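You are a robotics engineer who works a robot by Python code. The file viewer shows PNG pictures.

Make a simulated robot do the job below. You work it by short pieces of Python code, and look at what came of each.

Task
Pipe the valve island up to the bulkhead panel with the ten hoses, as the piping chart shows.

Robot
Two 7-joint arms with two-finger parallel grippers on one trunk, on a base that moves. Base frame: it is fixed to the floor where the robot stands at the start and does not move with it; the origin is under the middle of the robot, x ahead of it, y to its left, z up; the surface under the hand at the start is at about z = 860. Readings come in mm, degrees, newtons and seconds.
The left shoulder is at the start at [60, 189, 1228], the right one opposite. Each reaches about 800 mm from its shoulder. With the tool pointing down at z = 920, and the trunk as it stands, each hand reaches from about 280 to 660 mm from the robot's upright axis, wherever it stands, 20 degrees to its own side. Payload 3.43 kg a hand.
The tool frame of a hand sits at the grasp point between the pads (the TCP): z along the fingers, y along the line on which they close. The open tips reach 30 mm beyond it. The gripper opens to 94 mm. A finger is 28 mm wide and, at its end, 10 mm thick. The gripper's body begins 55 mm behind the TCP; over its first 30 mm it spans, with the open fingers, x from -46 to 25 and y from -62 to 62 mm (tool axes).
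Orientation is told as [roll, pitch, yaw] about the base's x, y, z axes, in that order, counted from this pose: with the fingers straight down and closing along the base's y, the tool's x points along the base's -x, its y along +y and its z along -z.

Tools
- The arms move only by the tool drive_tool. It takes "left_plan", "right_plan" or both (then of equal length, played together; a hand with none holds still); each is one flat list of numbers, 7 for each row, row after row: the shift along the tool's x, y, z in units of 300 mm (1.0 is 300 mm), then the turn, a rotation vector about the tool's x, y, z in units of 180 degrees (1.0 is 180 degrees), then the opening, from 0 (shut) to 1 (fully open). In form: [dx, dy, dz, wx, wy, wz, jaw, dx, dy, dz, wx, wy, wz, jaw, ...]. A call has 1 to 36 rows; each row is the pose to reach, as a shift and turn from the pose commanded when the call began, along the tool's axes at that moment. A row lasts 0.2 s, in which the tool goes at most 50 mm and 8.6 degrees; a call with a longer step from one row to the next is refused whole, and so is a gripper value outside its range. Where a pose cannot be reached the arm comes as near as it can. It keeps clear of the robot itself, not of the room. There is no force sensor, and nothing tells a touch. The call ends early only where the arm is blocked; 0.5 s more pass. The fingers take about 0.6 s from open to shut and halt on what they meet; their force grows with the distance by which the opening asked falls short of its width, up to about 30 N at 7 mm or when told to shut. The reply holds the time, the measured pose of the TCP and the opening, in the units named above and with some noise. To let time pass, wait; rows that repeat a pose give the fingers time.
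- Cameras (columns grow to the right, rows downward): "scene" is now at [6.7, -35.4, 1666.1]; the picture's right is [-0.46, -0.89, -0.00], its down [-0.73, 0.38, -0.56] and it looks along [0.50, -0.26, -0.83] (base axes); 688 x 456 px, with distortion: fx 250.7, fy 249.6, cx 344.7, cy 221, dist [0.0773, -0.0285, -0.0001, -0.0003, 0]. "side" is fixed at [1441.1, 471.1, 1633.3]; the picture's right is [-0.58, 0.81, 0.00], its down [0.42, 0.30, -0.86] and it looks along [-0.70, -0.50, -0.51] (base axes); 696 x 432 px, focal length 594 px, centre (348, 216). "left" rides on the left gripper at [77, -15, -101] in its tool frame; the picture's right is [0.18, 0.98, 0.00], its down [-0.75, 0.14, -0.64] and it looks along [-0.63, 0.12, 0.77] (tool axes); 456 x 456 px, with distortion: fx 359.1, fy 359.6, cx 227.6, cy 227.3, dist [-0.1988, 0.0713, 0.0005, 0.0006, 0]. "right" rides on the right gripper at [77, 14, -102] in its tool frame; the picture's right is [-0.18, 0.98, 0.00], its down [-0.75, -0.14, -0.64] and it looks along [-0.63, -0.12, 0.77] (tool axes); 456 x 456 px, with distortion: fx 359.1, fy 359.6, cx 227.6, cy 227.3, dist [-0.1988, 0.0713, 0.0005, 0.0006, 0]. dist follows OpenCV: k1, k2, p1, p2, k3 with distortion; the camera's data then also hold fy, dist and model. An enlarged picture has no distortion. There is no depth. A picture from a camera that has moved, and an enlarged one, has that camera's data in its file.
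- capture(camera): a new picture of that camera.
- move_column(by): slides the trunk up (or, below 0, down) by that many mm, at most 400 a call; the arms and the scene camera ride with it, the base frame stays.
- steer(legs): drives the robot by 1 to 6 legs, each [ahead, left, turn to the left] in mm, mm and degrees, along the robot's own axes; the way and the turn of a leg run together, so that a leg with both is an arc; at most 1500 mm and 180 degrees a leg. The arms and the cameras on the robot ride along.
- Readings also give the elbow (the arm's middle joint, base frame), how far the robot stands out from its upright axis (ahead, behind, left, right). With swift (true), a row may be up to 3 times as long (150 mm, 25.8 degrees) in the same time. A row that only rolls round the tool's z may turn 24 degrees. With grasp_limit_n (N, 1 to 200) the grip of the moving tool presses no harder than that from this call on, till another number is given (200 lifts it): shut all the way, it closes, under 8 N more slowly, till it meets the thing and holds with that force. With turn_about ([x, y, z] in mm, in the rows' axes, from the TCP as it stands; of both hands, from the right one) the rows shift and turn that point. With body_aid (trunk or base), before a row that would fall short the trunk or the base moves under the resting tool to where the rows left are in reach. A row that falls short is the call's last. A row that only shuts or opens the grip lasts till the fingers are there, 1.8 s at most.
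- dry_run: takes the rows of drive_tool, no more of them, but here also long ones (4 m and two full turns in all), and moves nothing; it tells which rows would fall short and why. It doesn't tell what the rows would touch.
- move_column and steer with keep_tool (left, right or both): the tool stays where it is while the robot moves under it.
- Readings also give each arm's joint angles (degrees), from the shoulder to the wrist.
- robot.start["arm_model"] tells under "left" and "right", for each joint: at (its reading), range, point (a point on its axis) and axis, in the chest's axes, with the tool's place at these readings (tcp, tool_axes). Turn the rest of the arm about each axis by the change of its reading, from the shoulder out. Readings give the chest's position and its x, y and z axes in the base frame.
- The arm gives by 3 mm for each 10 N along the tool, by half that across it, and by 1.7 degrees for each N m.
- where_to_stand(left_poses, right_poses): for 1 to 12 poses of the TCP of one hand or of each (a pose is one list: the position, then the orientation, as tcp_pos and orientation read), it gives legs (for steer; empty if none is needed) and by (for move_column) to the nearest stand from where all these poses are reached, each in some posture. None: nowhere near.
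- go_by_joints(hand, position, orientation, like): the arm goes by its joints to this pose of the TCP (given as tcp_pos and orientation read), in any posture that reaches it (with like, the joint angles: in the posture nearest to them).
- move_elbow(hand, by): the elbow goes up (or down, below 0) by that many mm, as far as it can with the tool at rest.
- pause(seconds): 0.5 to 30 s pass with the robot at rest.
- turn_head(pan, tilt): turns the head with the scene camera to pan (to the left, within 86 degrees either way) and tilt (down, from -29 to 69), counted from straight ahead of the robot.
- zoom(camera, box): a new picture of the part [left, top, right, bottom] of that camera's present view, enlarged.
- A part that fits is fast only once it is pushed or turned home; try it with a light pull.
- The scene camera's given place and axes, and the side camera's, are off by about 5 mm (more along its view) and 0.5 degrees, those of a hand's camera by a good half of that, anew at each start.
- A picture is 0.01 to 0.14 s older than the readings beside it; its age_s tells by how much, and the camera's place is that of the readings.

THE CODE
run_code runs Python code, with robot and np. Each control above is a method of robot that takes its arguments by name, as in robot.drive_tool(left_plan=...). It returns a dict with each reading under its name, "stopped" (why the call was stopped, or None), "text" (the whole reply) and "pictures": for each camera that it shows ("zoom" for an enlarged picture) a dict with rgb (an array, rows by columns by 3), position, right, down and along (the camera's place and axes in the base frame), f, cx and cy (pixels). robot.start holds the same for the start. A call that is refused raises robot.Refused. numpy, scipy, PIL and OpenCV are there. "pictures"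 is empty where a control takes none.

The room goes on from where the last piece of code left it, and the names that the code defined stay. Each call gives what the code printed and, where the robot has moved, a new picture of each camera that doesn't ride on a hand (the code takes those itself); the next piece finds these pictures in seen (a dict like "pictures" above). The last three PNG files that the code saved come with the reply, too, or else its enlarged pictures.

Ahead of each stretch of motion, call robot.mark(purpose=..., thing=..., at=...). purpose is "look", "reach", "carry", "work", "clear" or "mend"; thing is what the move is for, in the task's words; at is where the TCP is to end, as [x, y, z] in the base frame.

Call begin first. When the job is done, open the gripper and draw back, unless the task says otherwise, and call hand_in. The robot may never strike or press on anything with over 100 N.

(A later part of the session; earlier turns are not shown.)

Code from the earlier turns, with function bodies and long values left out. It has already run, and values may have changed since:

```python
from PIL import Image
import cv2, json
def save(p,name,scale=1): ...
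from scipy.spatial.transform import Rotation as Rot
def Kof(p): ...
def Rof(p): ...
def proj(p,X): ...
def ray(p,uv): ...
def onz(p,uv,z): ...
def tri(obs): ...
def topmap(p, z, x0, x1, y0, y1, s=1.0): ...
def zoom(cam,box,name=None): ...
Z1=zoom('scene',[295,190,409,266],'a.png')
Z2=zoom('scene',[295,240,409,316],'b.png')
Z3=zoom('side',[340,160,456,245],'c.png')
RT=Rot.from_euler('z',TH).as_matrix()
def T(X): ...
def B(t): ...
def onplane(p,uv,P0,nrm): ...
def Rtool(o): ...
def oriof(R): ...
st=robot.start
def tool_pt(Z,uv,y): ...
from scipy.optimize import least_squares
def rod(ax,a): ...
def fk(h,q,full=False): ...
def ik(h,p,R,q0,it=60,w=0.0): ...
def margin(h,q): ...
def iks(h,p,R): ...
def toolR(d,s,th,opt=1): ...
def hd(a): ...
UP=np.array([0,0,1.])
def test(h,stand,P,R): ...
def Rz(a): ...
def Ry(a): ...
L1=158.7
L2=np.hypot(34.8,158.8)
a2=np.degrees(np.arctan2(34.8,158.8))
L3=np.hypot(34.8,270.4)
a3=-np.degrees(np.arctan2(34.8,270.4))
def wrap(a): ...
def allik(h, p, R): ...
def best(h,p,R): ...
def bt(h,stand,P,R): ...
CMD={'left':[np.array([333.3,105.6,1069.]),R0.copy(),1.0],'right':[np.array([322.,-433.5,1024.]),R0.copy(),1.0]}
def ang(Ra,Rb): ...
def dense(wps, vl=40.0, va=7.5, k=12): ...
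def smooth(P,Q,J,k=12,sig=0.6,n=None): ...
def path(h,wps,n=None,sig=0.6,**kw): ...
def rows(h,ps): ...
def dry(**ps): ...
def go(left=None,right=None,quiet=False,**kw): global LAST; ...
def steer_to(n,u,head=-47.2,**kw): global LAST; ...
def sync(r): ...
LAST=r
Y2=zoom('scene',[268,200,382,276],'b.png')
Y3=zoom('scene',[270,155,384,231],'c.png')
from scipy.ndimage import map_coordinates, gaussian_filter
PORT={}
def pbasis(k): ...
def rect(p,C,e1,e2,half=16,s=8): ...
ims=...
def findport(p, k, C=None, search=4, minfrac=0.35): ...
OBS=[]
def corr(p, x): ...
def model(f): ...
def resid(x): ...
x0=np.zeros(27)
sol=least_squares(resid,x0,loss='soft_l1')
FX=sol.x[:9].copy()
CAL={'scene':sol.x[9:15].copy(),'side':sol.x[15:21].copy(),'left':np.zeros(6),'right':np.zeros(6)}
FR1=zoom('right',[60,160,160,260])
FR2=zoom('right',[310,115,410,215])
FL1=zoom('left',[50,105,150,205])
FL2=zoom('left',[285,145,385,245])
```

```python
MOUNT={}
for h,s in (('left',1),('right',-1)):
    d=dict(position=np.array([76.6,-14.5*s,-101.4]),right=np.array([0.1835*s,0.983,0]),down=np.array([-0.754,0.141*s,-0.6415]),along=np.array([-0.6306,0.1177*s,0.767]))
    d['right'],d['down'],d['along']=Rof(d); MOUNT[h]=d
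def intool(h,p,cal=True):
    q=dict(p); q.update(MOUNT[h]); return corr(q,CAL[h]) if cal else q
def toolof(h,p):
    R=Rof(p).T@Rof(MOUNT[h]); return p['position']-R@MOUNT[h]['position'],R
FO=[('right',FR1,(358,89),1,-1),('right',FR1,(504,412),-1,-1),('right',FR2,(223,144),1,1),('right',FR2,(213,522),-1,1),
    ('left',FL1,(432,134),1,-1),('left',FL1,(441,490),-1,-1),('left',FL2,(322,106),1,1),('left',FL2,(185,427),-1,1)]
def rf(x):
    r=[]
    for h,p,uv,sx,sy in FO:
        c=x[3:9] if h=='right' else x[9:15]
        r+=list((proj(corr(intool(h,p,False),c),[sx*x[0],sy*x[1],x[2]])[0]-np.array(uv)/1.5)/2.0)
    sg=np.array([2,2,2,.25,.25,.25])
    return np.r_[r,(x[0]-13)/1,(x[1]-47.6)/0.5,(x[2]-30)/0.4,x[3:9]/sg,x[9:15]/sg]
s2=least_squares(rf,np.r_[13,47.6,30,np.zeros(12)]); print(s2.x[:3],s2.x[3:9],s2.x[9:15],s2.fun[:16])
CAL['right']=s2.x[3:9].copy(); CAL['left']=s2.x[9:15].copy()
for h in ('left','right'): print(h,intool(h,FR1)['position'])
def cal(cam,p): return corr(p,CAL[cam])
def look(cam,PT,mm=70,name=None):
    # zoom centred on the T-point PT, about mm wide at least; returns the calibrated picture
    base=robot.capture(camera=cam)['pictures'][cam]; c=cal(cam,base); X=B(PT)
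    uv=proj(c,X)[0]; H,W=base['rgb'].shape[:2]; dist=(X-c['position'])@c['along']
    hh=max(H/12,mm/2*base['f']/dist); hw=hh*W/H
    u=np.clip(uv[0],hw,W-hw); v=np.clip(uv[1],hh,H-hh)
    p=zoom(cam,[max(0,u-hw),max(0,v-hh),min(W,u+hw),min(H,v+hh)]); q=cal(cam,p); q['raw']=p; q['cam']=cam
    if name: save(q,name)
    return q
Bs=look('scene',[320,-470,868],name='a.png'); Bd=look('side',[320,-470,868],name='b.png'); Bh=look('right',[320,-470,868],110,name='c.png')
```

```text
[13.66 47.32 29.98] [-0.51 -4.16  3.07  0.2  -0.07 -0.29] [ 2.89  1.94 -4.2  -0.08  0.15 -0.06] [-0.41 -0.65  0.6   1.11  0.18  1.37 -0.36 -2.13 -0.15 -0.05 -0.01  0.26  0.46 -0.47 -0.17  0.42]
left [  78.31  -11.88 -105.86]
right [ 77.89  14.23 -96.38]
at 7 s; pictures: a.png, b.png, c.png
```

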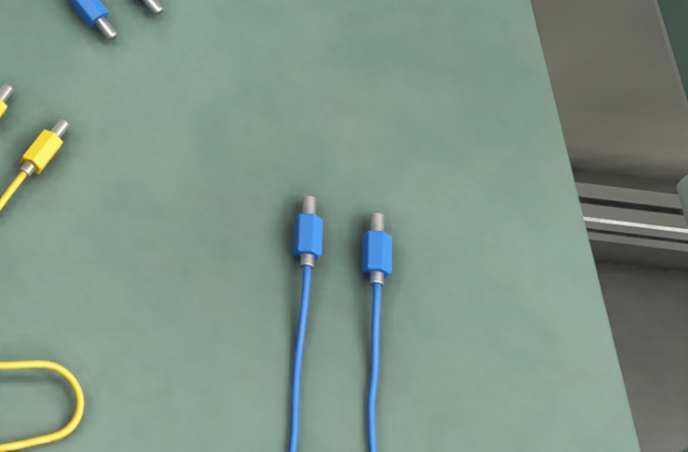

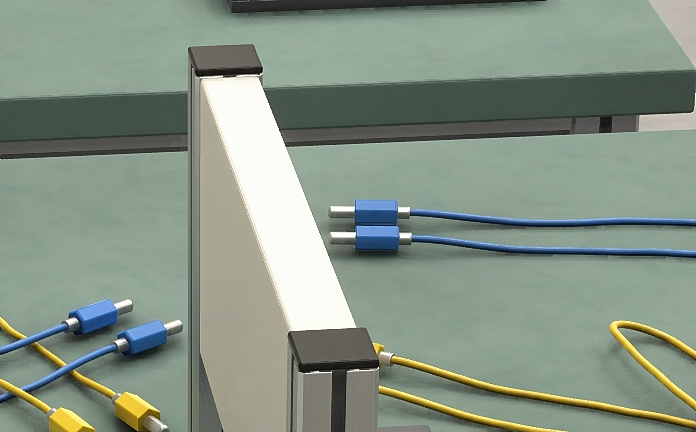

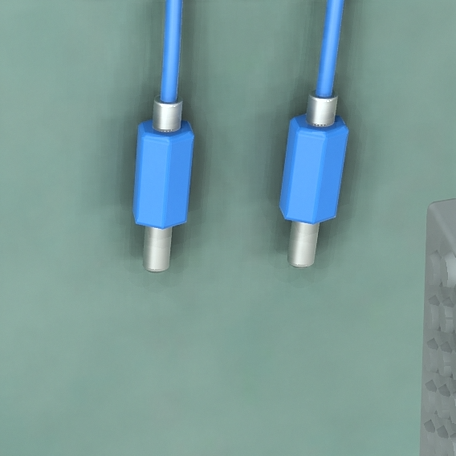

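```python
from scipy.spatial import ConvexHull
DIM=np.array([8.1,24.,3.5,14.,3.6,7.5])  # hex corner radius, hex length, stem r, stem length, ferrule r, ferrule length
def parts(D):
    Rh,Lh,rs,Ls,rf_,Lf=D; out=[]
    a=np.radians(np.repeat(np.arange(6)*60,2)+np.tile([-2.5,2.5],6)); c=np.stack([np.cos(a),np.sin(a)],1)
    ring=lambda c,r,z: np.c_[np.full(len(c),z),c*r]
    out.append(np.vstack([ring(c,Rh-.5,0),ring(c,Rh,-.5),ring(c,Rh,-Lh+.5),ring(c,Rh-.5,-Lh)]))
    a=np.linspace(0,2*np.pi,32,endpoint=False); c=np.stack([np.cos(a),np.sin(a)],1)
    out.append(np.vstack([ring(c,rs,0),ring(c,rs,Ls-.8),ring(c,rs-.7,Ls)]))
    out.append(np.vstack([ring(c,rf_,-Lh),ring(c,rf_,-Lh-Lf+.3),ring(c,rf_-.3,-Lh-Lf)]))
    return out
def plugR(d,side):  # x along the stem, y to a hex corner
    d=np.asarray(d,float); d=d/np.linalg.norm(d); y=np.asarray(side,float); y=y-d*(y@d); y/=np.linalg.norm(y); return np.stack([d,y,np.cross(d,y)],1)
def feat(p,col):
    key='F'+col
    if key not in p:
        im=gaussian_filter(p['rgb'].astype(np.float32),(0.7,0.7,0)); s=im.sum(2)+60
        F=(im[...,2]-im[...,0])/s if col=='b' else (im[...,0]*1.3+im[...,1]*0.7-2*im[...,2])/s/2
        p[key]=F*400; p['im']=im
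    return p[key],p['im']
def hitbox(o,X,lo,hi):
    d=X-o; d=np.where(np.abs(d)<1e-9,1e-9,d); t0=(lo-o)/d; t1=(hi-o)/d
    a=np.minimum(t0,t1).max(1); b=np.maximum(t0,t1).min(1); return (a<b)&(a<0.999)&(b>0)
def occl(p,XB):
    # hidden by a gripper given as p['hand']=(pos,R,width) in the picture's frame
    if 'hand' not in p: return np.zeros(len(XB),bool)
    t,R,w=p['hand']; o=R.T@(p['position']-t); X=(XB-t)@R; m=np.zeros(len(X),bool); g=w/2-0.6
    for lo,hi in [((-14.5,g,-60),(14.5,g+11,30.7)),((-14.5,-g-11,-60),(14.5,-g,30.7)),((-15,g,-60),(15,g+18,3)),((-15,-g-18,-60),(15,-g,3)),((-46,-62,-90),(22,62,-56))]:
        m|=hitbox(o,X,np.array(lo),np.array(hi))
    return m
def silpts(p,t,R,D,step):
    Ps=parts(D); uvs=[proj(p,P@R.T+t) for P in Ps]; hulls=[ConvexHull(u) for u in uvs]; out=[]
    for j,(P,u,H) in enumerate(zip(Ps,uvs,hulls)):
        v=H.vertices; v2=np.roll(v,-1); L=np.linalg.norm(u[v2]-u[v],axis=1); cum=np.r_[0,np.cumsum(L)]
        s=np.arange(step/2,cum[-1],step); e=np.searchsorted(cum,s)-1; f=(s-cum[e])/L[e]
        a=v[e]; b=v2[e]; uv=u[a]+(u[b]-u[a])*f[:,None]; tt=(u[b]-u[a])/L[e][:,None]; nr=np.stack([tt[:,1],-tt[:,0]],1)
        ok=np.ones(len(s),bool)
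        for k,H2 in enumerate(hulls):
            if k!=j: ok&=(uv@H2.equations[:,:2].T+H2.equations[:,2]).max(1)>1.5
        X=P[a]+(P[b]-P[a])*f[:,None]
        if j==2: ok&=~((X[:,0]<-D[1]-D[5]+0.5)&(np.abs(nr@(lambda q:(q[1]-q[0])/np.linalg.norm(q[1]-q[0]))(proj(p,[t,t+R[:,0]])))>0.5))
        Hh,Ww=p['rgb'].shape[:2]; ok&=(uv[:,0]>3)&(uv[:,0]<Ww-3)&(uv[:,1]>3)&(uv[:,1]<Hh-3)
        ok&=~occl(p,X@R.T+t)
        out.append((j,a[ok],b[ok],f[ok],uv[ok],nr[ok]))
    return out
def edges(p,t,R,D,col,rng_mm):
    F,im=feat(p,col); sc=p['f']/((t-p['position'])@p['along']); rng=max(2.5,rng_mm*sc); out=[]
    for j,a,b,f,uv,nr in silpts(p,t,R,D,max(1.5,0.7*sc)):
        if len(uv)==0: continue
        d=np.arange(-rng-1,rng+1.01,0.5); X=uv[:,0,None]+nr[:,0,None]*d; Y=uv[:,1,None]+nr[:,1,None]*d
        if j==0:
            G=-np.gradient(map_coordinates(F,[Y,X],order=1,mode='nearest'),0.5,axis=1); thr=7
        else:
            G=np.sqrt(sum(np.gradient(map_coordinates(im[...,c],[Y,X],order=1,mode='nearest'),0.5,axis=1)**2 for c in range(3))); thr=7
            G=np.minimum(G,25+0.25*(G-25))
        Gw=G*np.exp(-0.5*(d/(rng*0.9))**2); i=Gw.argmax(1); ok=(i>1)&(i<len(d)-2)&(G[np.arange(len(i)),i]>thr)
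        i=np.clip(i,2,len(d)-3); k=np.arange(len(i)); w=np.stack([np.clip(G[k,i+o]-0.5*G[k,i],0,None) for o in range(-2,3)],1)
        dd=d[i]+0.5*(w@np.arange(-2,3))/(w.sum(1)+1e-9)
        out.append((j,a[ok],b[ok],f[ok],(uv+nr*dd[:,None])[ok],nr[ok],sc))
    return out
def fitplug(pics,t,R,col,prior=(5,5,5,30,10,10),dims=False,shift=None,rngs=(3,2,1.2,0.7,0.5),extra=None,D=None):
    # pose t (centre of the shoulder), R in the pictures' frame; prior sigmas in the plug's axes
    t0=np.array(t,float); R0_=R.copy(); D=DIM.copy() if D is None else D.copy(); D0=D.copy(); n=len(pics)
    shift=np.zeros(n) if shift is None else np.array(shift,float)
    x=np.zeros(12+2*n)
    def un(x): return t0+R0_@x[:3],R0_@Rot.from_rotvec(np.radians(x[3:6])).as_matrix(),D0+(x[6:12] if dims else 0)
    def sh(x,i):
        q=dict(pics[i]); q['position']=q['position']+x[12+2*i]*q['right']+x[13+2*i]*q['down']; return q
    for p in pics: feat(p,col)
    for rg in rngs:
        t,R,D=un(x); E=[edges(sh(x,i),t,R,D,col,rg) for i in range(n)]
        def rs(x):
            t,R,D=un(x); Ps=parts(D); r=[]
            for i in range(n):
                q=sh(x,i)
                for j,a,b,f,uv,nr,sc in E[i]:
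                    X=Ps[j][a]+(Ps[j][b]-Ps[j][a])*f[:,None]
                    if len(X):
                        e=((proj(q,X@R.T+t)-uv)*nr).sum(1)/np.hypot(0.7,0.12*sc); c=max(1,rg*1.2)
                        r.append(np.sign(e)*c*np.sqrt(np.log1p((e/c)**2))*0.5)
            r+= [x[:6]/np.array(prior),x[6:12]/1.0,x[12:]/np.repeat(np.maximum(shift,1e-3),2)]
            if extra: r.append(np.atleast_1d(extra(t,R)))
            return np.concatenate(r)
        s=least_squares(rs,x,method='lm',max_nfev=200); x=s.x
    t,R,D=un(x); sd=np.sqrt(np.diag(np.linalg.inv(s.jac.T@s.jac)))
    return dict(t=t,R=R,D=D,sd=sd[:6],sh=x[12:].reshape(-1,2),pics=[sh(x,i) for i in range(n)],n=[sum(len(e[1]) for e in Ei) for Ei in E],rms=float(np.sqrt(np.mean(s.fun**2))*2))
def show(fit,name,size=440,mm=36):
    ims=[]
    for p in fit['pics']:
        c=fit['t']-8*fit['R'][:,0]; uv=proj(p,c)[0]; sc=p['f']/((c-p['position'])@p['along']); k=size/(2*mm*sc)
        M=np.array([[k,0,size/2-k*uv[0]],[0,k,size/2-k*uv[1]]]); im=cv2.warpAffine(p['rgb'],M,(size,size),flags=cv2.INTER_CUBIC)
        for j,a,b,f,u,nr in silpts(p,fit['t'],fit['R'],fit['D'],5/k):
            for q in u*k+M[:,2]: cv2.circle(im,(int(round(q[0])),int(round(q[1]))),1,(255,0,0),-1)
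        ims.append(im)
    Image.fromarray(np.hstack(ims)).save(name)
def guess(p,tip,rear,z=867):
    a=onz(p,tip,z); b=onz(p,rear,z); d=(a-b)/np.linalg.norm(a-b); return (a+b)/2+d*(22.75-14),plugR(d,np.cross(UP,d))
def rep(f): 
    d=T(f['R'][:,0]); print('shoulder T',T(f['t']),'head %.1f pitch %.1f'%(np.degrees(np.arctan2(d[1],d[0])),np.degrees(np.arcsin(d[2]))),'roll %.1f'%np.degrees(np.arcsin(f['R'][2,1])),'sd',f['sd'],'sh',f['sh'].tolist() and np.round(f['sh'],1).tolist(),f['n'],'rms %.2f'%f['rms'])
for nm,tip,rear in (('a.png',(310,196),(307,265)),('b.png',(377,213),(377,283))):
    t,R=guess(Bs,tip,rear)
    f=fitplug([Bs,Bd,Bh],t,R,'b',dims=True,shift=[1,1,2],rngs=(5,4,3,2,1.2,.7,.5)); rep(f); print(f['D']); show(f,nm)
```

```text
shoulder T [ 321.29 -446.9   868.71] head -8.7 pitch 3.1 roll -3.0 sd [0.77 0.91 1.03 1.82 0.39 0.2 ] sh [[0.2, 0.8], [0.2, 0.1], [1.3, 3.7]] [104, 118, 144] rms 0.69
[ 7.56 23.58  1.8  14.02  3.44  7.5 ]
shoulder T [ 316.09 -484.35  867.68] head -7.2 pitch 2.8 roll -14.1 sd [0.78 0.93 1.05 1.82 0.54 0.22] sh [[0.0, 0.8], [0.1, -0.0], [1.0, 3.6]] [109, 125, 145] rms 0.72
[ 7.55 23.71  2.68 13.69  1.75  7.49]
at 7 s; pictures: a.png, b.png
```

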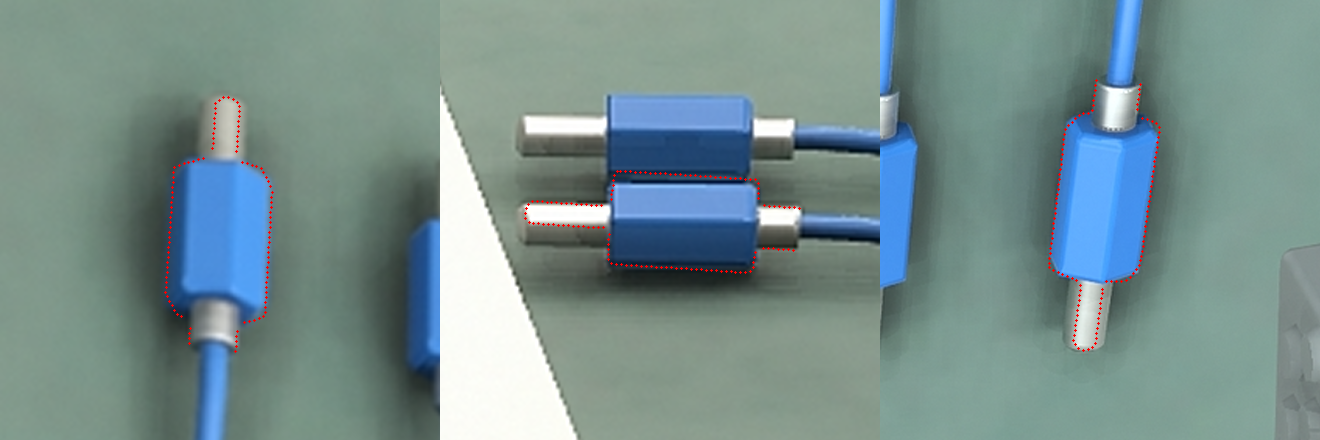

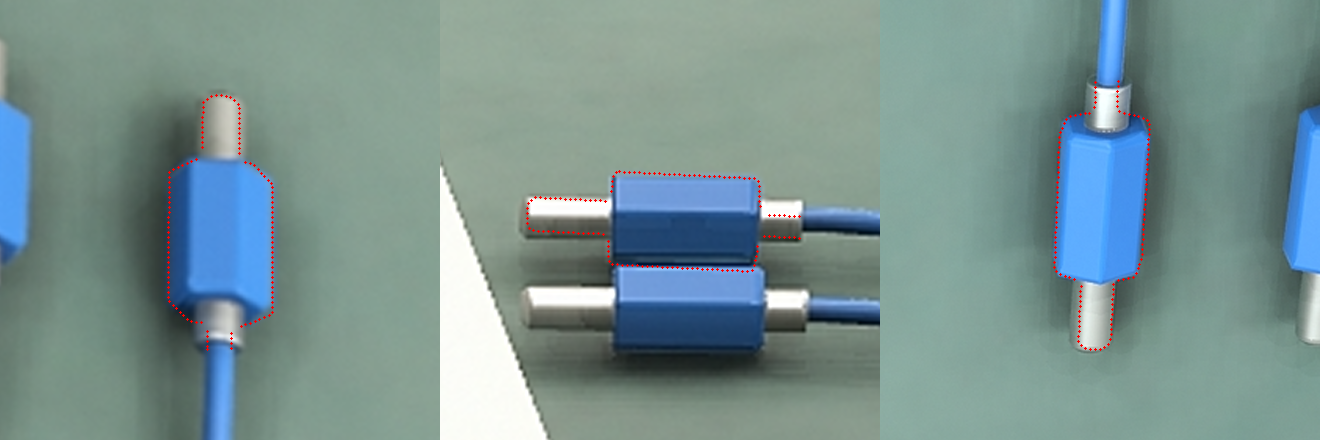

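```python
_edges=edges
def edges(p,t,R,D,col,rng_mm):
    E=_edges(p,t,R,D,col,rng_mm)
    return [e for e in E if e[0]==0 or rng_mm<0.8]
DIM=np.array([7.5,24.,3.4,14.,3.5,7.2])
FIT=[]
for nm,tip,rear in (('a.png',(310,196),(307,265)),('b.png',(377,213),(377,283))):
    t,R=guess(Bs,tip,rear)
    f=fitplug([Bs,Bd,Bh],t,R,'b',shift=[1,1,2],prior=(5,5,5,5,3,10),rngs=(5,4,3,2,1.2,1))
    f=fitplug(f['pics'],f['t'],f['R'],'b',dims=True,shift=[1,1,2],rngs=(1.2,.7,.5,.5)); rep(f); print(f['D']); show(f,nm); FIT.append(f)
```

```text
shoulder T [ 321.66 -446.91  867.46] head -8.3 pitch -0.1 roll -3.4 sd [0.77 0.9  1.04 1.67 0.38 0.19] sh [[-0.2, 0.1], [-0.0, -0.3], [-0.2, -0.2]] [106, 119, 143] rms 0.64
[ 7.61 23.83  3.43 13.59  3.45  7.13]
shoulder T [ 315.97 -484.47  867.41] head -8.3 pitch 0.2 roll -13.3 sd [0.77 0.82 1.13 1.74 0.38 0.2 ] sh [[0.0, -0.1], [0.2, -0.2], [0.2, -0.1]] [105, 120, 143] rms 0.49
[ 7.53 23.74  3.37 13.8   3.42  7.34]
at 7 s; pictures: a.png, b.png
```

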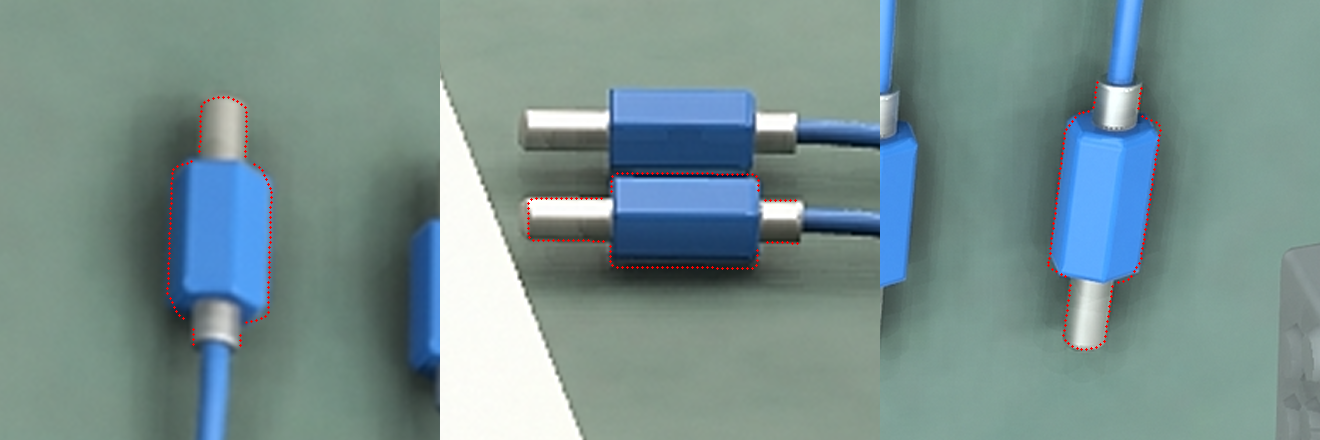

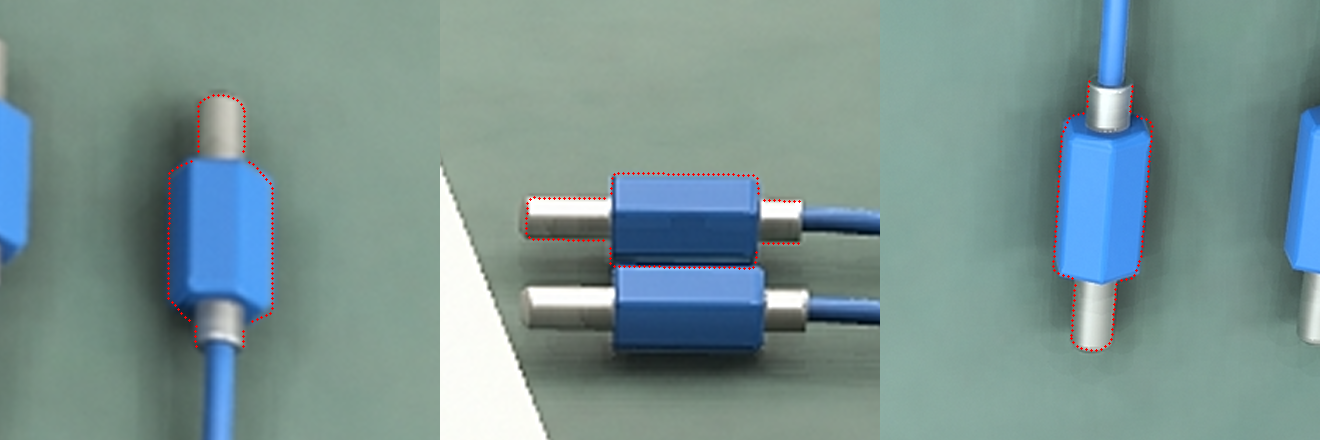

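```python
DIM=np.array([7.55,23.8,3.45,14.1,3.5,7.2]); ZT=860.0
def sdbox(X,lo,hi):
    q=np.maximum(np.array(lo)-X,X-np.array(hi)); return np.linalg.norm(np.maximum(q,0),axis=1)+np.minimum(q.max(1),0)
def sdchart(X):
    poly=np.array([(136,860),(335,860),(297,1130),(286,1130)],float); e=np.roll(poly,-1,0)-poly; nr=np.stack([e[:,1],-e[:,0]],1); nr/=np.linalg.norm(nr,axis=1)[:,None]
    a=((X[:,None,[0,2]]-poly)*nr).sum(2).max(1); b=np.maximum(237-X[:,1],X[:,1]-657); q=np.stack([a,b],1)
    return np.linalg.norm(np.maximum(q,0),axis=1)+np.minimum(q.max(1),0)
ENV={'table':lambda X:sdbox(X,(68,-615,820),(760,688,ZT)),'island':lambda X:sdbox(X,(262,-92,850),(346,172,906.5)),'coils':lambda X:sdbox(X,(346,-88,850),(398,168,929)),
     'panel':lambda X:sdbox(X,(424.5,-131,850),(455,210,1096)),'chart':sdchart,'wall':lambda X:745-X[:,0],'table2':lambda X:sdbox(X,(60,-2000,820),(760,-690,880))}
def gpts(h,jaw):
    s=1 if h=='left' else -1; g=jaw*47; P=[]
    for y in (g,g+10,-g,-g-10):
        for x in (-13.7,13.7): P+=[(x,y,30,0,0),(x,y,10,0,0)]
    for y in (g+18,-g-18):
        for x in (-14,14): P+=[(x,y,0,0,1),(x,y,-30,0,1)]
    for y in (-62,-30,0,30,62):
        for x in (-25,25): P+=[(x,y,-55,0,1),(x,y,-95,0,1)]
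    for y in (-22,22): P+=[(-46,y,-55,0,1),(-46,y,-90,0,1)]
    P+=[(84,-16*s,-111,25,2),(55,-10*s,-115,10,2),(0,0,-115,42,3),(0,0,-160,42,3),(0,0,-205,50,3)]
    return np.array(P,float)
GN=['tip','body','cam','wrist']
def clear(h,ps,verbose=True,skip=()):
    worst={}
    for i,(p,R,j) in enumerate(ps):
        G=gpts(h,j); X=T(G[:,:3]@R.T+p)
        for k,fn in ENV.items():
            d=fn(X)-G[:,3]
            for g in range(4):
                m=d[G[:,4]==g].min()
                if m<worst.get((k,GN[g]),(25,0))[0]: worst[(k,GN[g])]=(round(float(m),1),i)
    if verbose: print('clearance<25:',worst)
    return worst
def chest(r=None):
    r=r or LAST; ax=np.array(r['chest axes'][0]); return np.array(r['chest position']),Rz(np.degrees(np.arctan2(ax[1],ax[0])))
def bestq(h,p,R):
    c,Rc=chest(); return best(h,Rc.T@(p-c),Rc.T@R)
def fka(h,q):
    s=1 if h=='left' else -1; A=Rz(s*q[0]); a=np.radians([q[1],q[1]+q[2]+a2,q[1]+q[2]+q[3]+a3]); Ls=np.array([L1,L2,L3])
    w=np.array([58.7,189*s,0])+A@np.array([Ls@np.sin(a),0,Ls@np.cos(a)]); R=A@Ry(q[1]+q[2]+q[3])@Rz(-s*q[4])@Ry(q[5])@Rz(-s*q[6])
    c,Rc=chest(); return c+Rc@(w+205*R[:,2]),Rc@R
def nearq(h,p,R,q0,wm=1.0):
    c,Rc=chest(); S,mg=allik(h,Rc.T@(p-c),Rc.T@R); cost=np.linalg.norm((S-np.array(q0))*[1,1,1,1,1,1,.6],axis=2)+wm*np.maximum(0,25-mg)**2*0.15+1e4*(mg<0)
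    i=np.unravel_index(np.argmin(cost),cost.shape); return S[i],mg[i]
def graspof(S,d,th,front=-2.0,zlow=None):
    d=np.array([d[0],d[1],0.]); d/=np.linalg.norm(d); R=toolR(d,UP,th)
    C=S+d*(front-27.3*np.cos(np.radians(th))); C[2]=ZT+0.5 if zlow is None else zlow
    return C+13.7*R[:,0]-30*R[:,2],R
def jw(h,qa,qb,pa,pb,ja,jb,n=12,lift=0,off=None):
    # waypoints: orientation from joint interpolation, position on the straight line (plus an arch)
    out=[]
    for i in range(1,n+1):
        t=i/n; p,R=fka(h,np.array(qa)+(np.array(qb)-np.array(qa))*t)
        e=(pa-fka(h,qa)[0])*(1-t)+(pb-fka(h,qb)[0])*t
        out.append((p+e+np.sin(np.pi*t)*(UP*lift+(0 if off is None else off)),R,ja+(jb-ja)*t))
    return out
f=FIT[0]; gp,gR=graspof(f['t'],f['R'][:,0],48); print(T(gp),bestq('right',gp,gR))
pre=gp+UP*45; print(bestq('right',pre,gR))
q0=LAST['right_joint angles']; q1,m=nearq('right',pre,gR,[35,23,83,68,152,40,4]); print(q1,m)
w=jw('right',q0,q1,CMD['right'][0],pre,1.0,0.34); w[-1]=(pre,gR,0.34)
ps=path('right',w); print(len(ps)); clear('right',ps); print(np.array([T(p[0]) for p in ps[::3]]).round().tolist())
print(dry(right=ps+[(gp,gR,0.34)])['text'])
```

```text
[ 288.61 -442.09  890.76] [(7, [33, 22, 84, 74, 155, 48, 0]), (1, [33, 65, 14, 123, -19, -68, 170])]
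[(10, [33, 10, 84, 83, 154, 44, 2]), (0, [33, 60, 7, 134, -20, -67, 171])]
[ 33.07   9.69  83.54  82.77 153.71  44.39   2.38] 10.290632492863836
28
clearance<25: {}
[[205.0, -530.0, 1156.0], [233.0, -484.0, 1128.0], [264.0, -444.0, 1106.0], [292.0, -417.0, 1089.0], [316.0, -402.0, 1072.0], [332.0, -400.0, 1053.0], [337.0, -406.0, 1027.0], [331.0, -419.0, 995.0], [308.0, -434.0, 958.0], [289.0, -442.0, 936.0]]
right hand would fall short: row 26, 27, 28, 29 (row 26: joint 3, 5 at its end (1 is at the shoulder); short by 4.0 mm and 43.0 degrees; another posture of the arm reaches the last pose; with body_aid the robot looks for a place from which the rows are in reach)
at 7 s; pictures: scene, side
```

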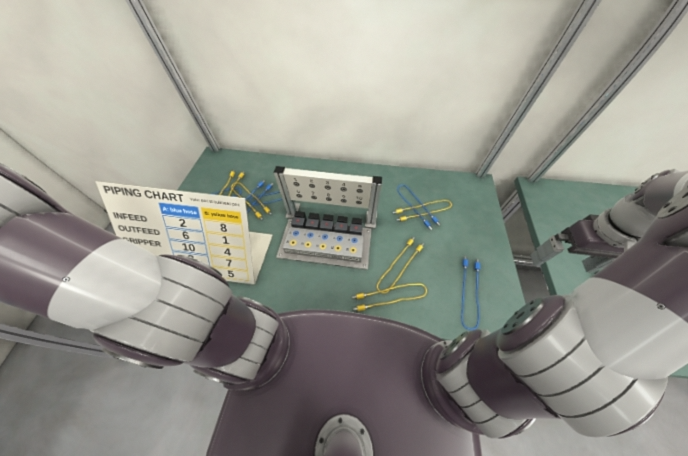

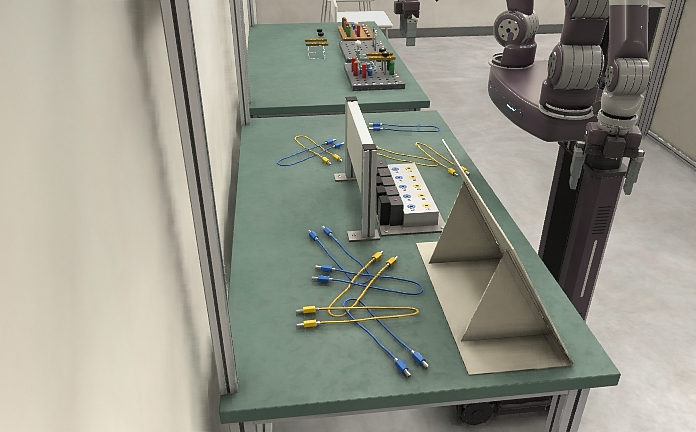

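```python
def bs(h,stand,p,R):
    Rs=Rz(-47.2+(stand[3] if len(stand)>3 else 0)); return best(h,Rs.T@(p-B(stand[:3])),Rs.T@R)
def Rb(Rt): return RT@Rt
vR=Rb(toolR(-UP,hd(180),48)); bR=Rb(toolR(hd(0),UP,48))
for stand in [(-120,-100,1227),(-120,-40,1227),(-120,0,1227),(-120,40,1227),(-150,0,1227),(-120,0,1170)]:
    print(stand,'pick',bs('right',stand,gp,gR))
    print('    A4',bs('right',stand,B(PORT['A4'])+UP*20-30*vR[:,2],vR),'B4',bs('right',stand,B(PORT['B4'])+UP*20-30*vR[:,2],vR)[1])
    print('    9',bs('right',stand,B(PORT[9]-[15,0,0])-30*bR[:,2],bR))
R2=gR@np.diag([-1,-1,1]); print('opt2',bestq('right',gp,R2)); print(bestq('right',B(PORT[9]-[15,0,0])-30*bR[:,2],bR@np.diag([-1,-1,1])))
```

```text
(-120, -100, 1227) pick [(7, [33, 19, 88, 71, 154, 46, 1]), (1, [33, 66, 12, 124, -20, -68, 170])]
    A4 [(16, [-45, 13, 78, 69, -112, 31, 152]), (50, [-45, 32, 44, 95, 52, -37, -9])] B4 (47, [-50, 29, 47, 99, 54, -40, -5])
    9 [(24, [-43, 21, 66, 57, -95, 31, -52]), (36, [-43, 26, 55, 67, 78, -31, 136])]
(-120, -40, 1227) pick [(11, [44, 26, 80, 68, 141, 43, 5]), (1, [44, 19, 93, 56, -44, -39, -169])]
    A4 [(10, [-36, 5, 85, 74, -129, 30, 161]), (45, [-36, 28, 49, 101, 37, -40, -2])] B4 (40, [-41, 23, 54, 104, 40, -44, 2])
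    9 [(26, [-36, 15, 68, 67, -113, 28, -38]), (26, [-36, 17, 63, 72, 64, -29, 145])]
(-120, 0, 1227) pick [(15, [49, 28, 80, 60, 130, 40, 12]), (6, [49, 26, 85, 56, -52, -38, -165])]
    A4 [(5, [-29, 0, 88, 77, -140, 30, 167]), (41, [-29, 27, 50, 106, 28, -44, 1])] B4 (38, [-33, 21, 57, 108, 30, -47, 5])
    9 [(26, [-31, 12, 68, 74, -126, 28, -28]), (22, [-31, 9, 73, 70, 57, -27, 148])]
(-120, 40, 1227) pick [(16, [54, 33, 74, 56, 121, 38, 19]), (13, [54, 32, 79, 52, -61, -37, -159])]
    A4 [(0, [-21, -6, 94, 78, -151, 29, 170]), (40, [-21, 24, 54, 107, 19, -46, 2])] B4 (35, [-24, 21, 57, 112, 21, -51, 5])
    9 [(24, [-25, 8, 71, 77, -138, 28, -22]), (16, [-25, 5, 76, 73, 45, -26, 155])]
(-150, 0, 1227) pick [(17, [45, 32, 75, 59, 133, 38, 14]), (10, [45, 28, 84, 50, -51, -35, -161])]
    A4 [(7, [-26, 4, 87, 71, -140, 27, 163]), (44, [-26, 30, 46, 102, 27, -40, -1])] B4 (41, [-30, 24, 54, 104, 29, -44, 1])
    9 [(28, [-28, 19, 61, 72, -127, 26, -30]), (26, [-28, 16, 67, 67, 57, -25, 146])]
(-120, 0, 1170) pick [(16, [49, 18, 74, 74, 128, 38, 15]), (11, [49, 12, 83, 66, -56, -36, -160])]
    A4 [(10, [-29, -7, 78, 91, -135, 27, 161]), (32, [-29, 14, 48, 112, 33, -37, -5])] B4 (27, [-33, 13, 48, 119, 33, -42, 0])
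    9 [(27, [-31, 11, 50, 91, -123, 27, -32]), (25, [-31, 8, 56, 86, 60, -26, 144])]
opt2 [(-3, [33, 37, 60, 93, 158, 57, 175]), (45, [33, 45, 48, 101, -21, -61, -7])]
[(24, [-43, 20, 71, 51, -92, 31, 124]), (50, [-43, 33, 41, 78, 72, -32, -37])]
at 7 s; pictures: none, as the robot has not moved
```

```python
def graspof(S,d,th,opt,front=-2.0,zlow=None):
    d=np.array([d[0],d[1],0.]); d/=np.linalg.norm(d); R=toolR(d,UP,th)
    C=S+d*(front-27.3*np.cos(np.radians(th))); C[2]=ZT+0.5 if zlow is None else zlow
    return C+13.7*R[:,0]-30*R[:,2],toolR(d,UP,th,opt)
JO=0.33
f=FIT[0]; gp,gR=graspof(f['t'],f['R'][:,0],36,2); pre=gp+UP*35
ps=path('right',[(pre+UP*50,gR,JO),(pre,gR,JO,0.7)]); print(len(ps)); clear('right',ps)
d=dry(right=ps+[(gp,gR,JO)])['text']; print(d)
if d.startswith('every'):
    robot.mark(purpose='reach',thing='blue hose, first end',at=gp.tolist())
    go(right=ps)
    def hand(h,p,w=None):
        t,R=toolof(h,p['raw']); p['hand']=(t,R,LAST[h+'_width'] if w is None else w); return p
    H1=hand('right',look('right',T(f['t']),80)); 
    g=fitplug([H1],f['t'],f['R'],'b',prior=(5,5,1,5,1,10),rngs=(4,3,2,1.2,.7,.5)); rep(g); show(g,'a.png',600)
    save(robot.capture(camera='right')['pictures']['right'],'b.png',1.5)
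```

```text
10
clearance<25: {}
every row is in reach
right T [ 292.29 -441.3   928.6 ] err(T) [0.95 1.19 0.78] rot [ 0.21 -0.23  0.18] w 31.2 q [30.2, -1.5, 94.7, 69.1, 140.9, 20.8, -160.6] t 10.1
shoulder T [ 322.1  -449.73  866.41] head -8.2 pitch -0.1 roll 10.1 sd [0.95 0.11 0.6  1.55 0.62 0.34] sh [[0.0, 0.0]] [92] rms 0.94
at 10 s; pictures: scene, side, a.png, b.png
```

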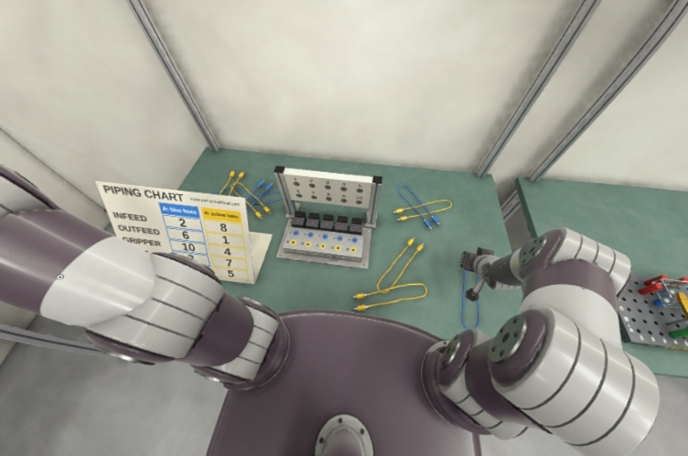

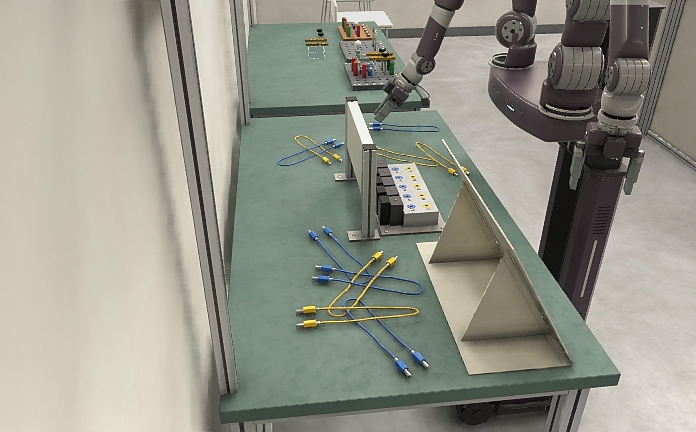

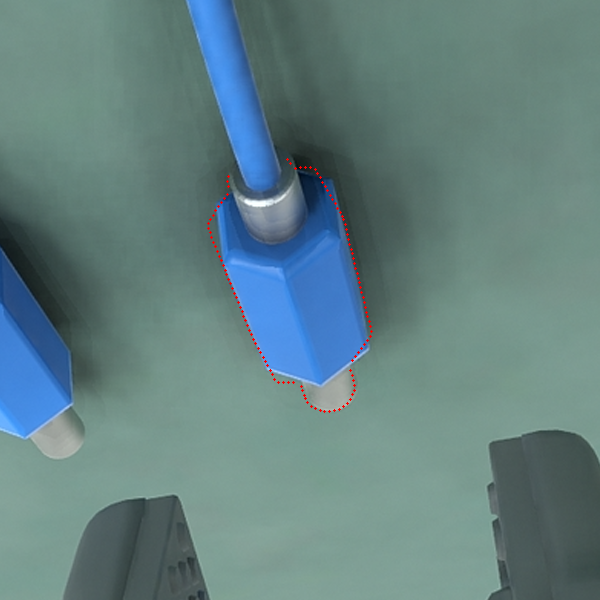

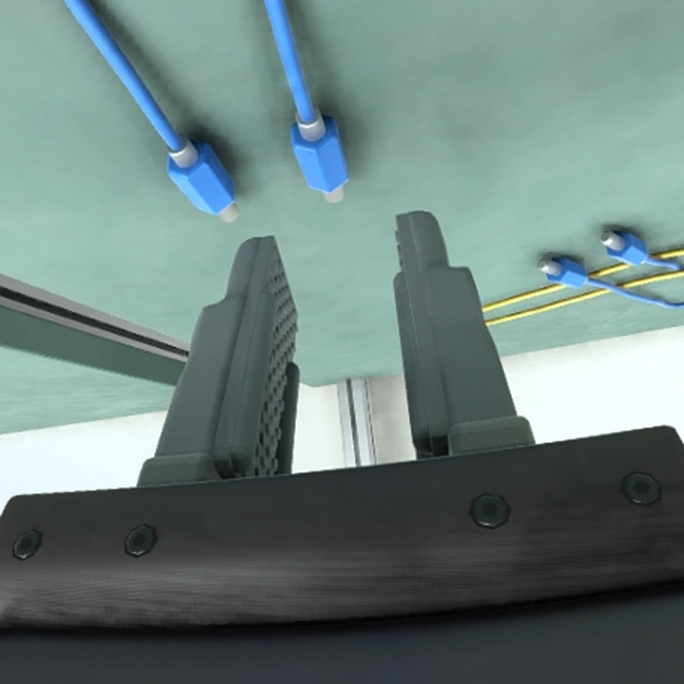

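```python
def multifit(pics,t,R,col,rolls=(0,20,40),**kw):
    fs=[]
    for a in rolls:
        try: f=fitplug(pics,t,R@Rot.from_euler('x',a,degrees=True).as_matrix(),col,**kw)
        except Exception as e: print(e); continue
        f['score']=score(f,col); fs.append(f)
    return max(fs,key=lambda f:f['score'])
def score(f,col):
    s=0
    for p in f['pics']:
        Ps=parts(f['D'])
        for j,a,b,ff,uv,nr,sc in _edges(p,f['t'],f['R'],f['D'],col,0.7):
            if len(a)==0: continue
            X=Ps[j][a]+(Ps[j][b]-Ps[j][a])*ff[:,None]; e=((proj(p,X@f['R'].T+f['t'])-uv)*nr).sum(1)/np.hypot(0.7,0.12*sc)
            s+=np.exp(-0.5*e**2).sum()
    return s
g=multifit([H1],g['t'],g['R'],'b',prior=(5,5,5,10,1,10),rngs=(3,2,1.2,.7,.5)); rep(g); show(g,'a.png',600)
Bd2=look('side',T(pre),name='b.png'); Bs2=look('scene',T(pre))
t,R=toolof('right',H1['raw']); print(T(t),T(LAST['right_tcp_pos']),T(CMD['right'][0]))
def drawhand(p,t,R,w,name,k=2):
    im=cv2.resize(p['rgb'],None,fx=k,fy=k,interpolation=cv2.INTER_CUBIC)
    for s in (1,-1):
        for y in (w/2,w/2+10):
            P=np.array([(-13.7,s*y,5),(-13.7,s*y,30),(13.7,s*y,30),(13.7,s*y,5)])@R.T+t
            cv2.polylines(im,[np.round(proj(p,P)*k*8).astype(np.int32)],False,(255,0,0),1,cv2.LINE_AA,3)
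    c=proj(p,t)[0]*k; x0=int(max(0,c[0]-300)); y0=int(max(0,c[1]-300)); im=im[y0:y0+600,x0:x0+600]
    if name: Image.fromarray(im).save(name)
    return im
tm=(t+np.array(LAST['right_tcp_pos']))/2
a=drawhand(Bd2,tm,R,31.2,None,3); b=drawhand(Bs2,tm,R,31.2,None,3); Image.fromarray(np.hstack([a,b])).save('b.png')
```

```text
shoulder T [ 324.2  -449.95  865.04] head -8.2 pitch 0.4 roll 30.4 sd [1.06 0.44 0.53 1.44 0.47 0.5 ] sh [[-0.0, 0.0]] [106] rms 0.56
[ 291.18 -441.9   929.96] [ 292.29 -441.3   928.6 ] [ 291.34 -442.49  927.82]
at 10 s; pictures: a.png, b.png
```

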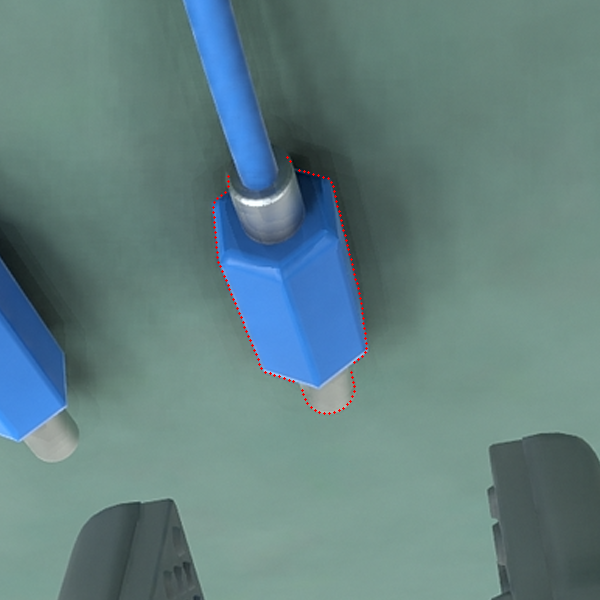

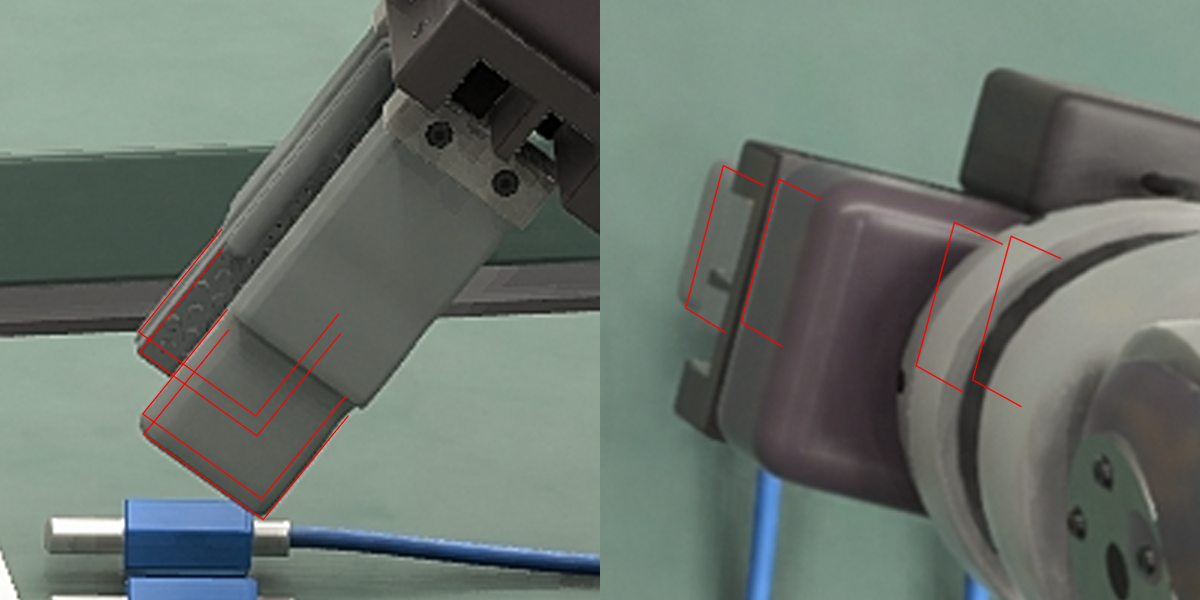

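```python
S=B([322.3,-449.8,866.5]); gp,gR=graspof(S,g['R'][:,0],36,2,zlow=859.8)
gp=gp-B([0.3,0.7,0])
ps=path('right',[(gp+UP*15,gR,JO),(gp,gR,JO,0.5)],vl=25)+[(gp,gR,0.0)]
print(len(ps)); print(dry(right=ps)['text'])
robot.mark(purpose='reach',thing='blue hose, first end',at=gp.tolist())
go(right=ps)
H2=hand('right',look('right',T(S),60)); Bd3=look('side',T(S)); hand_t=toolof('right',H2['raw']); Bd3['hand']=H2['hand']
g2=multifit([H2,Bd3],S,g['R'],'b',prior=(5,5,5,10,5,10),shift=[0,2],rngs=(3,2,1.2,.7,.5)); rep(g2); show(g2,'a.png',600)
print(T(hand_t[0]))
```

```text
6
every row is in reach
right T [ 292.54 -444.12  892.4 ] err(T) [0.87 2.02 0.28] rot [ 0.21 -0.23  0.05] w 11.8 q [30.7, 12.4, 90.3, 65.4, 148.1, 25.7, -169.0] t 12.0
shoulder T [ 321.31 -448.96  866.08] head -9.6 pitch -2.6 roll 29.8 sd [1.49 0.82 0.39 3.21 0.73 2.28] sh [[-0.0, 0.0], [-0.1, 1.6]] [17, 56] rms 0.55
[ 292.82 -444.4   892.76]
at 12 s; pictures: scene, side, a.png
```

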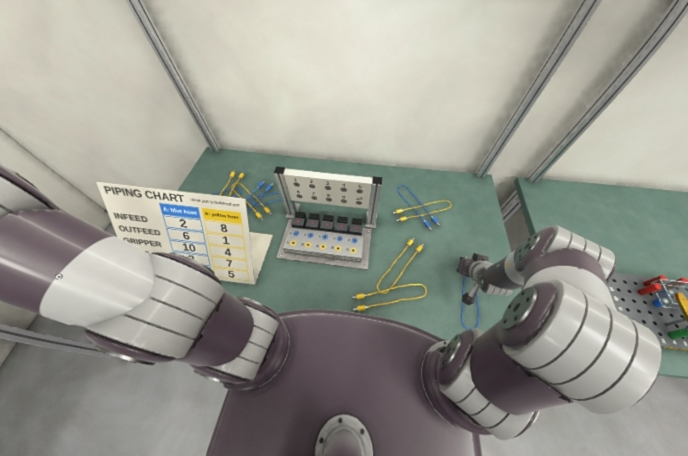

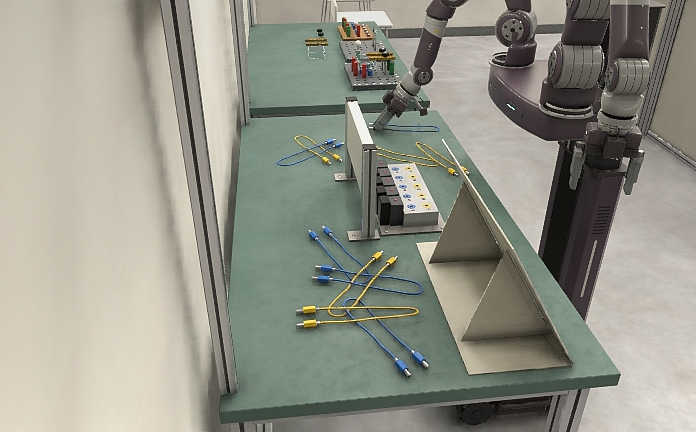

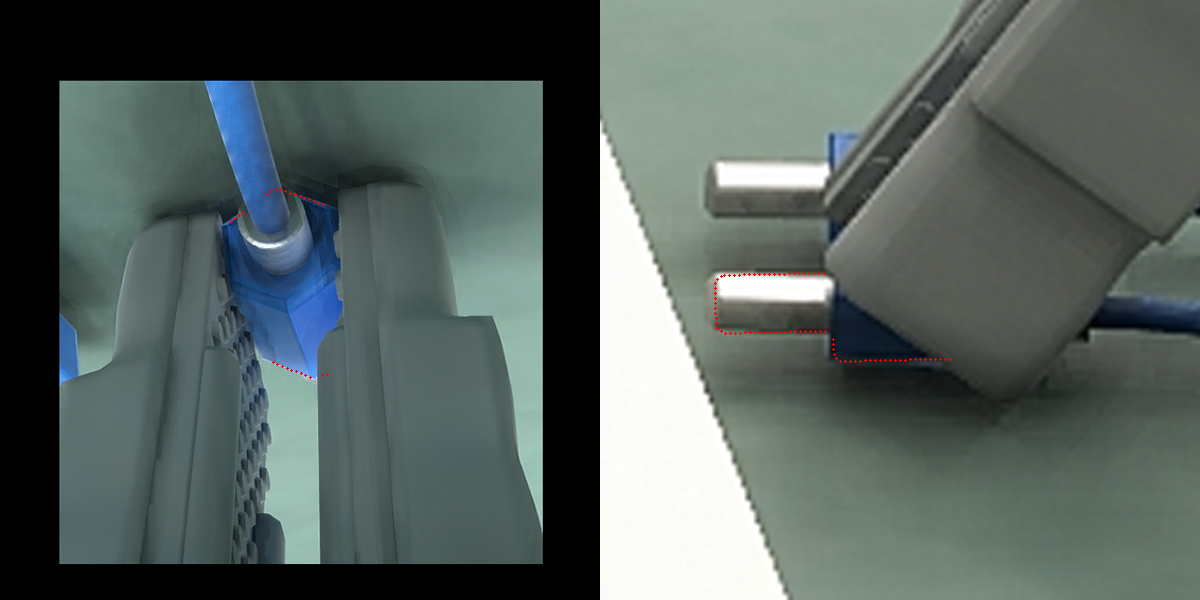

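```python
def silpts(p,t,R,D,step):
    Ps=parts(D); uvs=[proj(p,P@R.T+t) for P in Ps]; hulls=[ConvexHull(u) for u in uvs]; out=[]; ca=((p['position']-t)@R)[0]
    ax=(lambda q:(q[1]-q[0])/np.linalg.norm(q[1]-q[0]))(proj(p,[t,t+R[:,0]])); sc=p['f']/((t-p['position'])@p['along'])
    for j,(P,u,H) in enumerate(zip(Ps,uvs,hulls)):
        v=H.vertices; v2=np.roll(v,-1); L=np.linalg.norm(u[v2]-u[v],axis=1); cum=np.r_[0,np.cumsum(L)]
        s=np.arange(step/2,cum[-1],step); e=np.searchsorted(cum,s)-1; f=(s-cum[e])/L[e]
        a=v[e]; b=v2[e]; uv=u[a]+(u[b]-u[a])*f[:,None]; tt=(u[b]-u[a])/L[e][:,None]; nr=np.stack([tt[:,1],-tt[:,0]],1)
        ok=np.ones(len(s),bool); over=np.zeros(len(s),bool)
        for k,H2 in enumerate(hulls):
            if k==j: continue
            dd=(uv@H2.equations[:,:2].T+H2.equations[:,2]).max(1)
            if k==0 and ((j==1 and ca>5) or (j==2 and ca<-D[1]-5)): over=dd<-max(1.5,0.5*sc); ok&=(dd>1.5)|over
            else: ok&=dd>1.5
        X=P[a]+(P[b]-P[a])*f[:,None]
        if j==2: ok&=~((X[:,0]<-D[1]-D[5]+0.5)&((nr@ax)<-0.5))
        Hh,Ww=p['rgb'].shape[:2]; ok&=(uv[:,0]>3)&(uv[:,0]<Ww-3)&(uv[:,1]>3)&(uv[:,1]<Hh-3)
        ok&=~occl(p,X@R.T+t)
        m=ok&~over; out.append((j,a[m],b[m],f[m],uv[m],nr[m]))
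        m=ok&over
        if m.any(): out.append((j+3,a[m],b[m],f[m],uv[m],nr[m]))
    return out
_parts=parts
def _edges(p,t,R,D,col,rng_mm):
    F,im=feat(p,col); sc=p['f']/((t-p['position'])@p['along']); rng=max(2.5,rng_mm*sc); out=[]
    for j,a,b,f,uv,nr in silpts(p,t,R,D,max(1.5,0.6*sc)):
        if len(uv)==0: continue
        d=np.arange(-rng-1,rng+1.01,0.5); X=uv[:,0,None]+nr[:,0,None]*d; Y=uv[:,1,None]+nr[:,1,None]*d
        if j in (0,4,5):
            G=np.gradient(map_coordinates(F,[Y,X],order=1,mode='nearest'),0.5,axis=1)*(-1 if j==0 else 1); thr=6
        else:
            if rng_mm>0.8: continue
            G=np.sqrt(sum(np.gradient(map_coordinates(im[...,c],[Y,X],order=1,mode='nearest'),0.5,axis=1)**2 for c in range(3))); thr=7
            G=np.minimum(G,25+0.25*(G-25))
        Gw=G*np.exp(-0.5*(d/(rng*0.9))**2); i=Gw.argmax(1); ok=(i>1)&(i<len(d)-2)&(G[np.arange(len(i)),i]>thr)
        i=np.clip(i,2,len(d)-3); k=np.arange(len(i)); w=np.stack([np.clip(G[k,i+o]-0.5*G[k,i],0,None) for o in range(-2,3)],1)
        dd=d[i]+0.5*(w@np.arange(-2,3))/(w.sum(1)+1e-9)
        out.append((j%3,a[ok],b[ok],f[ok],(uv+nr*dd[:,None])[ok],nr[ok],sc))
    return out
edges=_edges
g2=fitplug([H2,Bd3],g2['t']+g2['R'][:,0]*0.7,plugR(g['R'][:,0],g['R'][:,1]),'b',prior=(5,5,5,10,5,10),shift=[0,2],rngs=(2,1.2,.7,.5)); rep(g2); show(g2,'a.png',600)
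tt,RR=toolof('right',H2['raw']); INH=(RR.T@(g2['t']-tt),RR.T@g2['R']); print('in hand',INH[0],INH[1][:,0])
def aim(inh,S,d,side,opt):
    # tool pose that puts the held plug's shoulder at S, stem along d, hand leaning to side
    dl=inh[1][:,0]; sl=-(np.array([0,0,1.])-dl*dl[2]); A=plugR(dl,sl); W=plugR(d,side); R=W@A.T
    return S-R@inh[0],R
NB=B(hd(FX[3])); print(PORT[9])
tp,tR=aim(INH,B(PORT[9])-NB*26,NB,UP,2); print(T(tp),bestq('right',tp,tR))
p0=CMD['right'][0]
w=[(p0+UP*50,gR,0.),(B([300,-300,1020]),gR,0.),(tp-NB*25-B([0,40,0]),tR,0.),(tp,tR,0.,0.5)]
ps=path('right',w); print(len(ps)); clear('right',ps)
print(dry(right=ps+[(tp+NB*26,tR,0.)])['text'])
```

```text
shoulder T [ 321.2  -448.82  866.18] head -9.0 pitch -0.4 roll 28.7 sd [1.13 0.71 0.33 3.5  0.36 1.47] sh [[-0.0, 0.0], [0.1, 1.4]] [55, 58] rms 0.61
in hand [-7.5  -0.46 38.41] [-0.8  -0.01  0.59]
[424.49 -12.18 991.42]
[ 369.6   -11.89 1017.83] [(31, [-42, 35, 28, 87, -87, 23, 122]), (46, [-42, 31, 37, 80, 97, -24, -63])]
17
clearance<25: {('table', 'tip'): (9.0, 0)}
right hand would fall short: row 5, 6, 7, 8, 9, 10, 11, 12, 13, 14, 15, 16, 17, 18 (row 5: joint 2, 5 at its end (1 is at the shoulder); short by 12.0 mm and 1.0 degrees; another posture of the arm reaches the last pose; with body_aid the robot looks for a place from which the rows are in reach)
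at 12 s; pictures: scene, side, a.png
```

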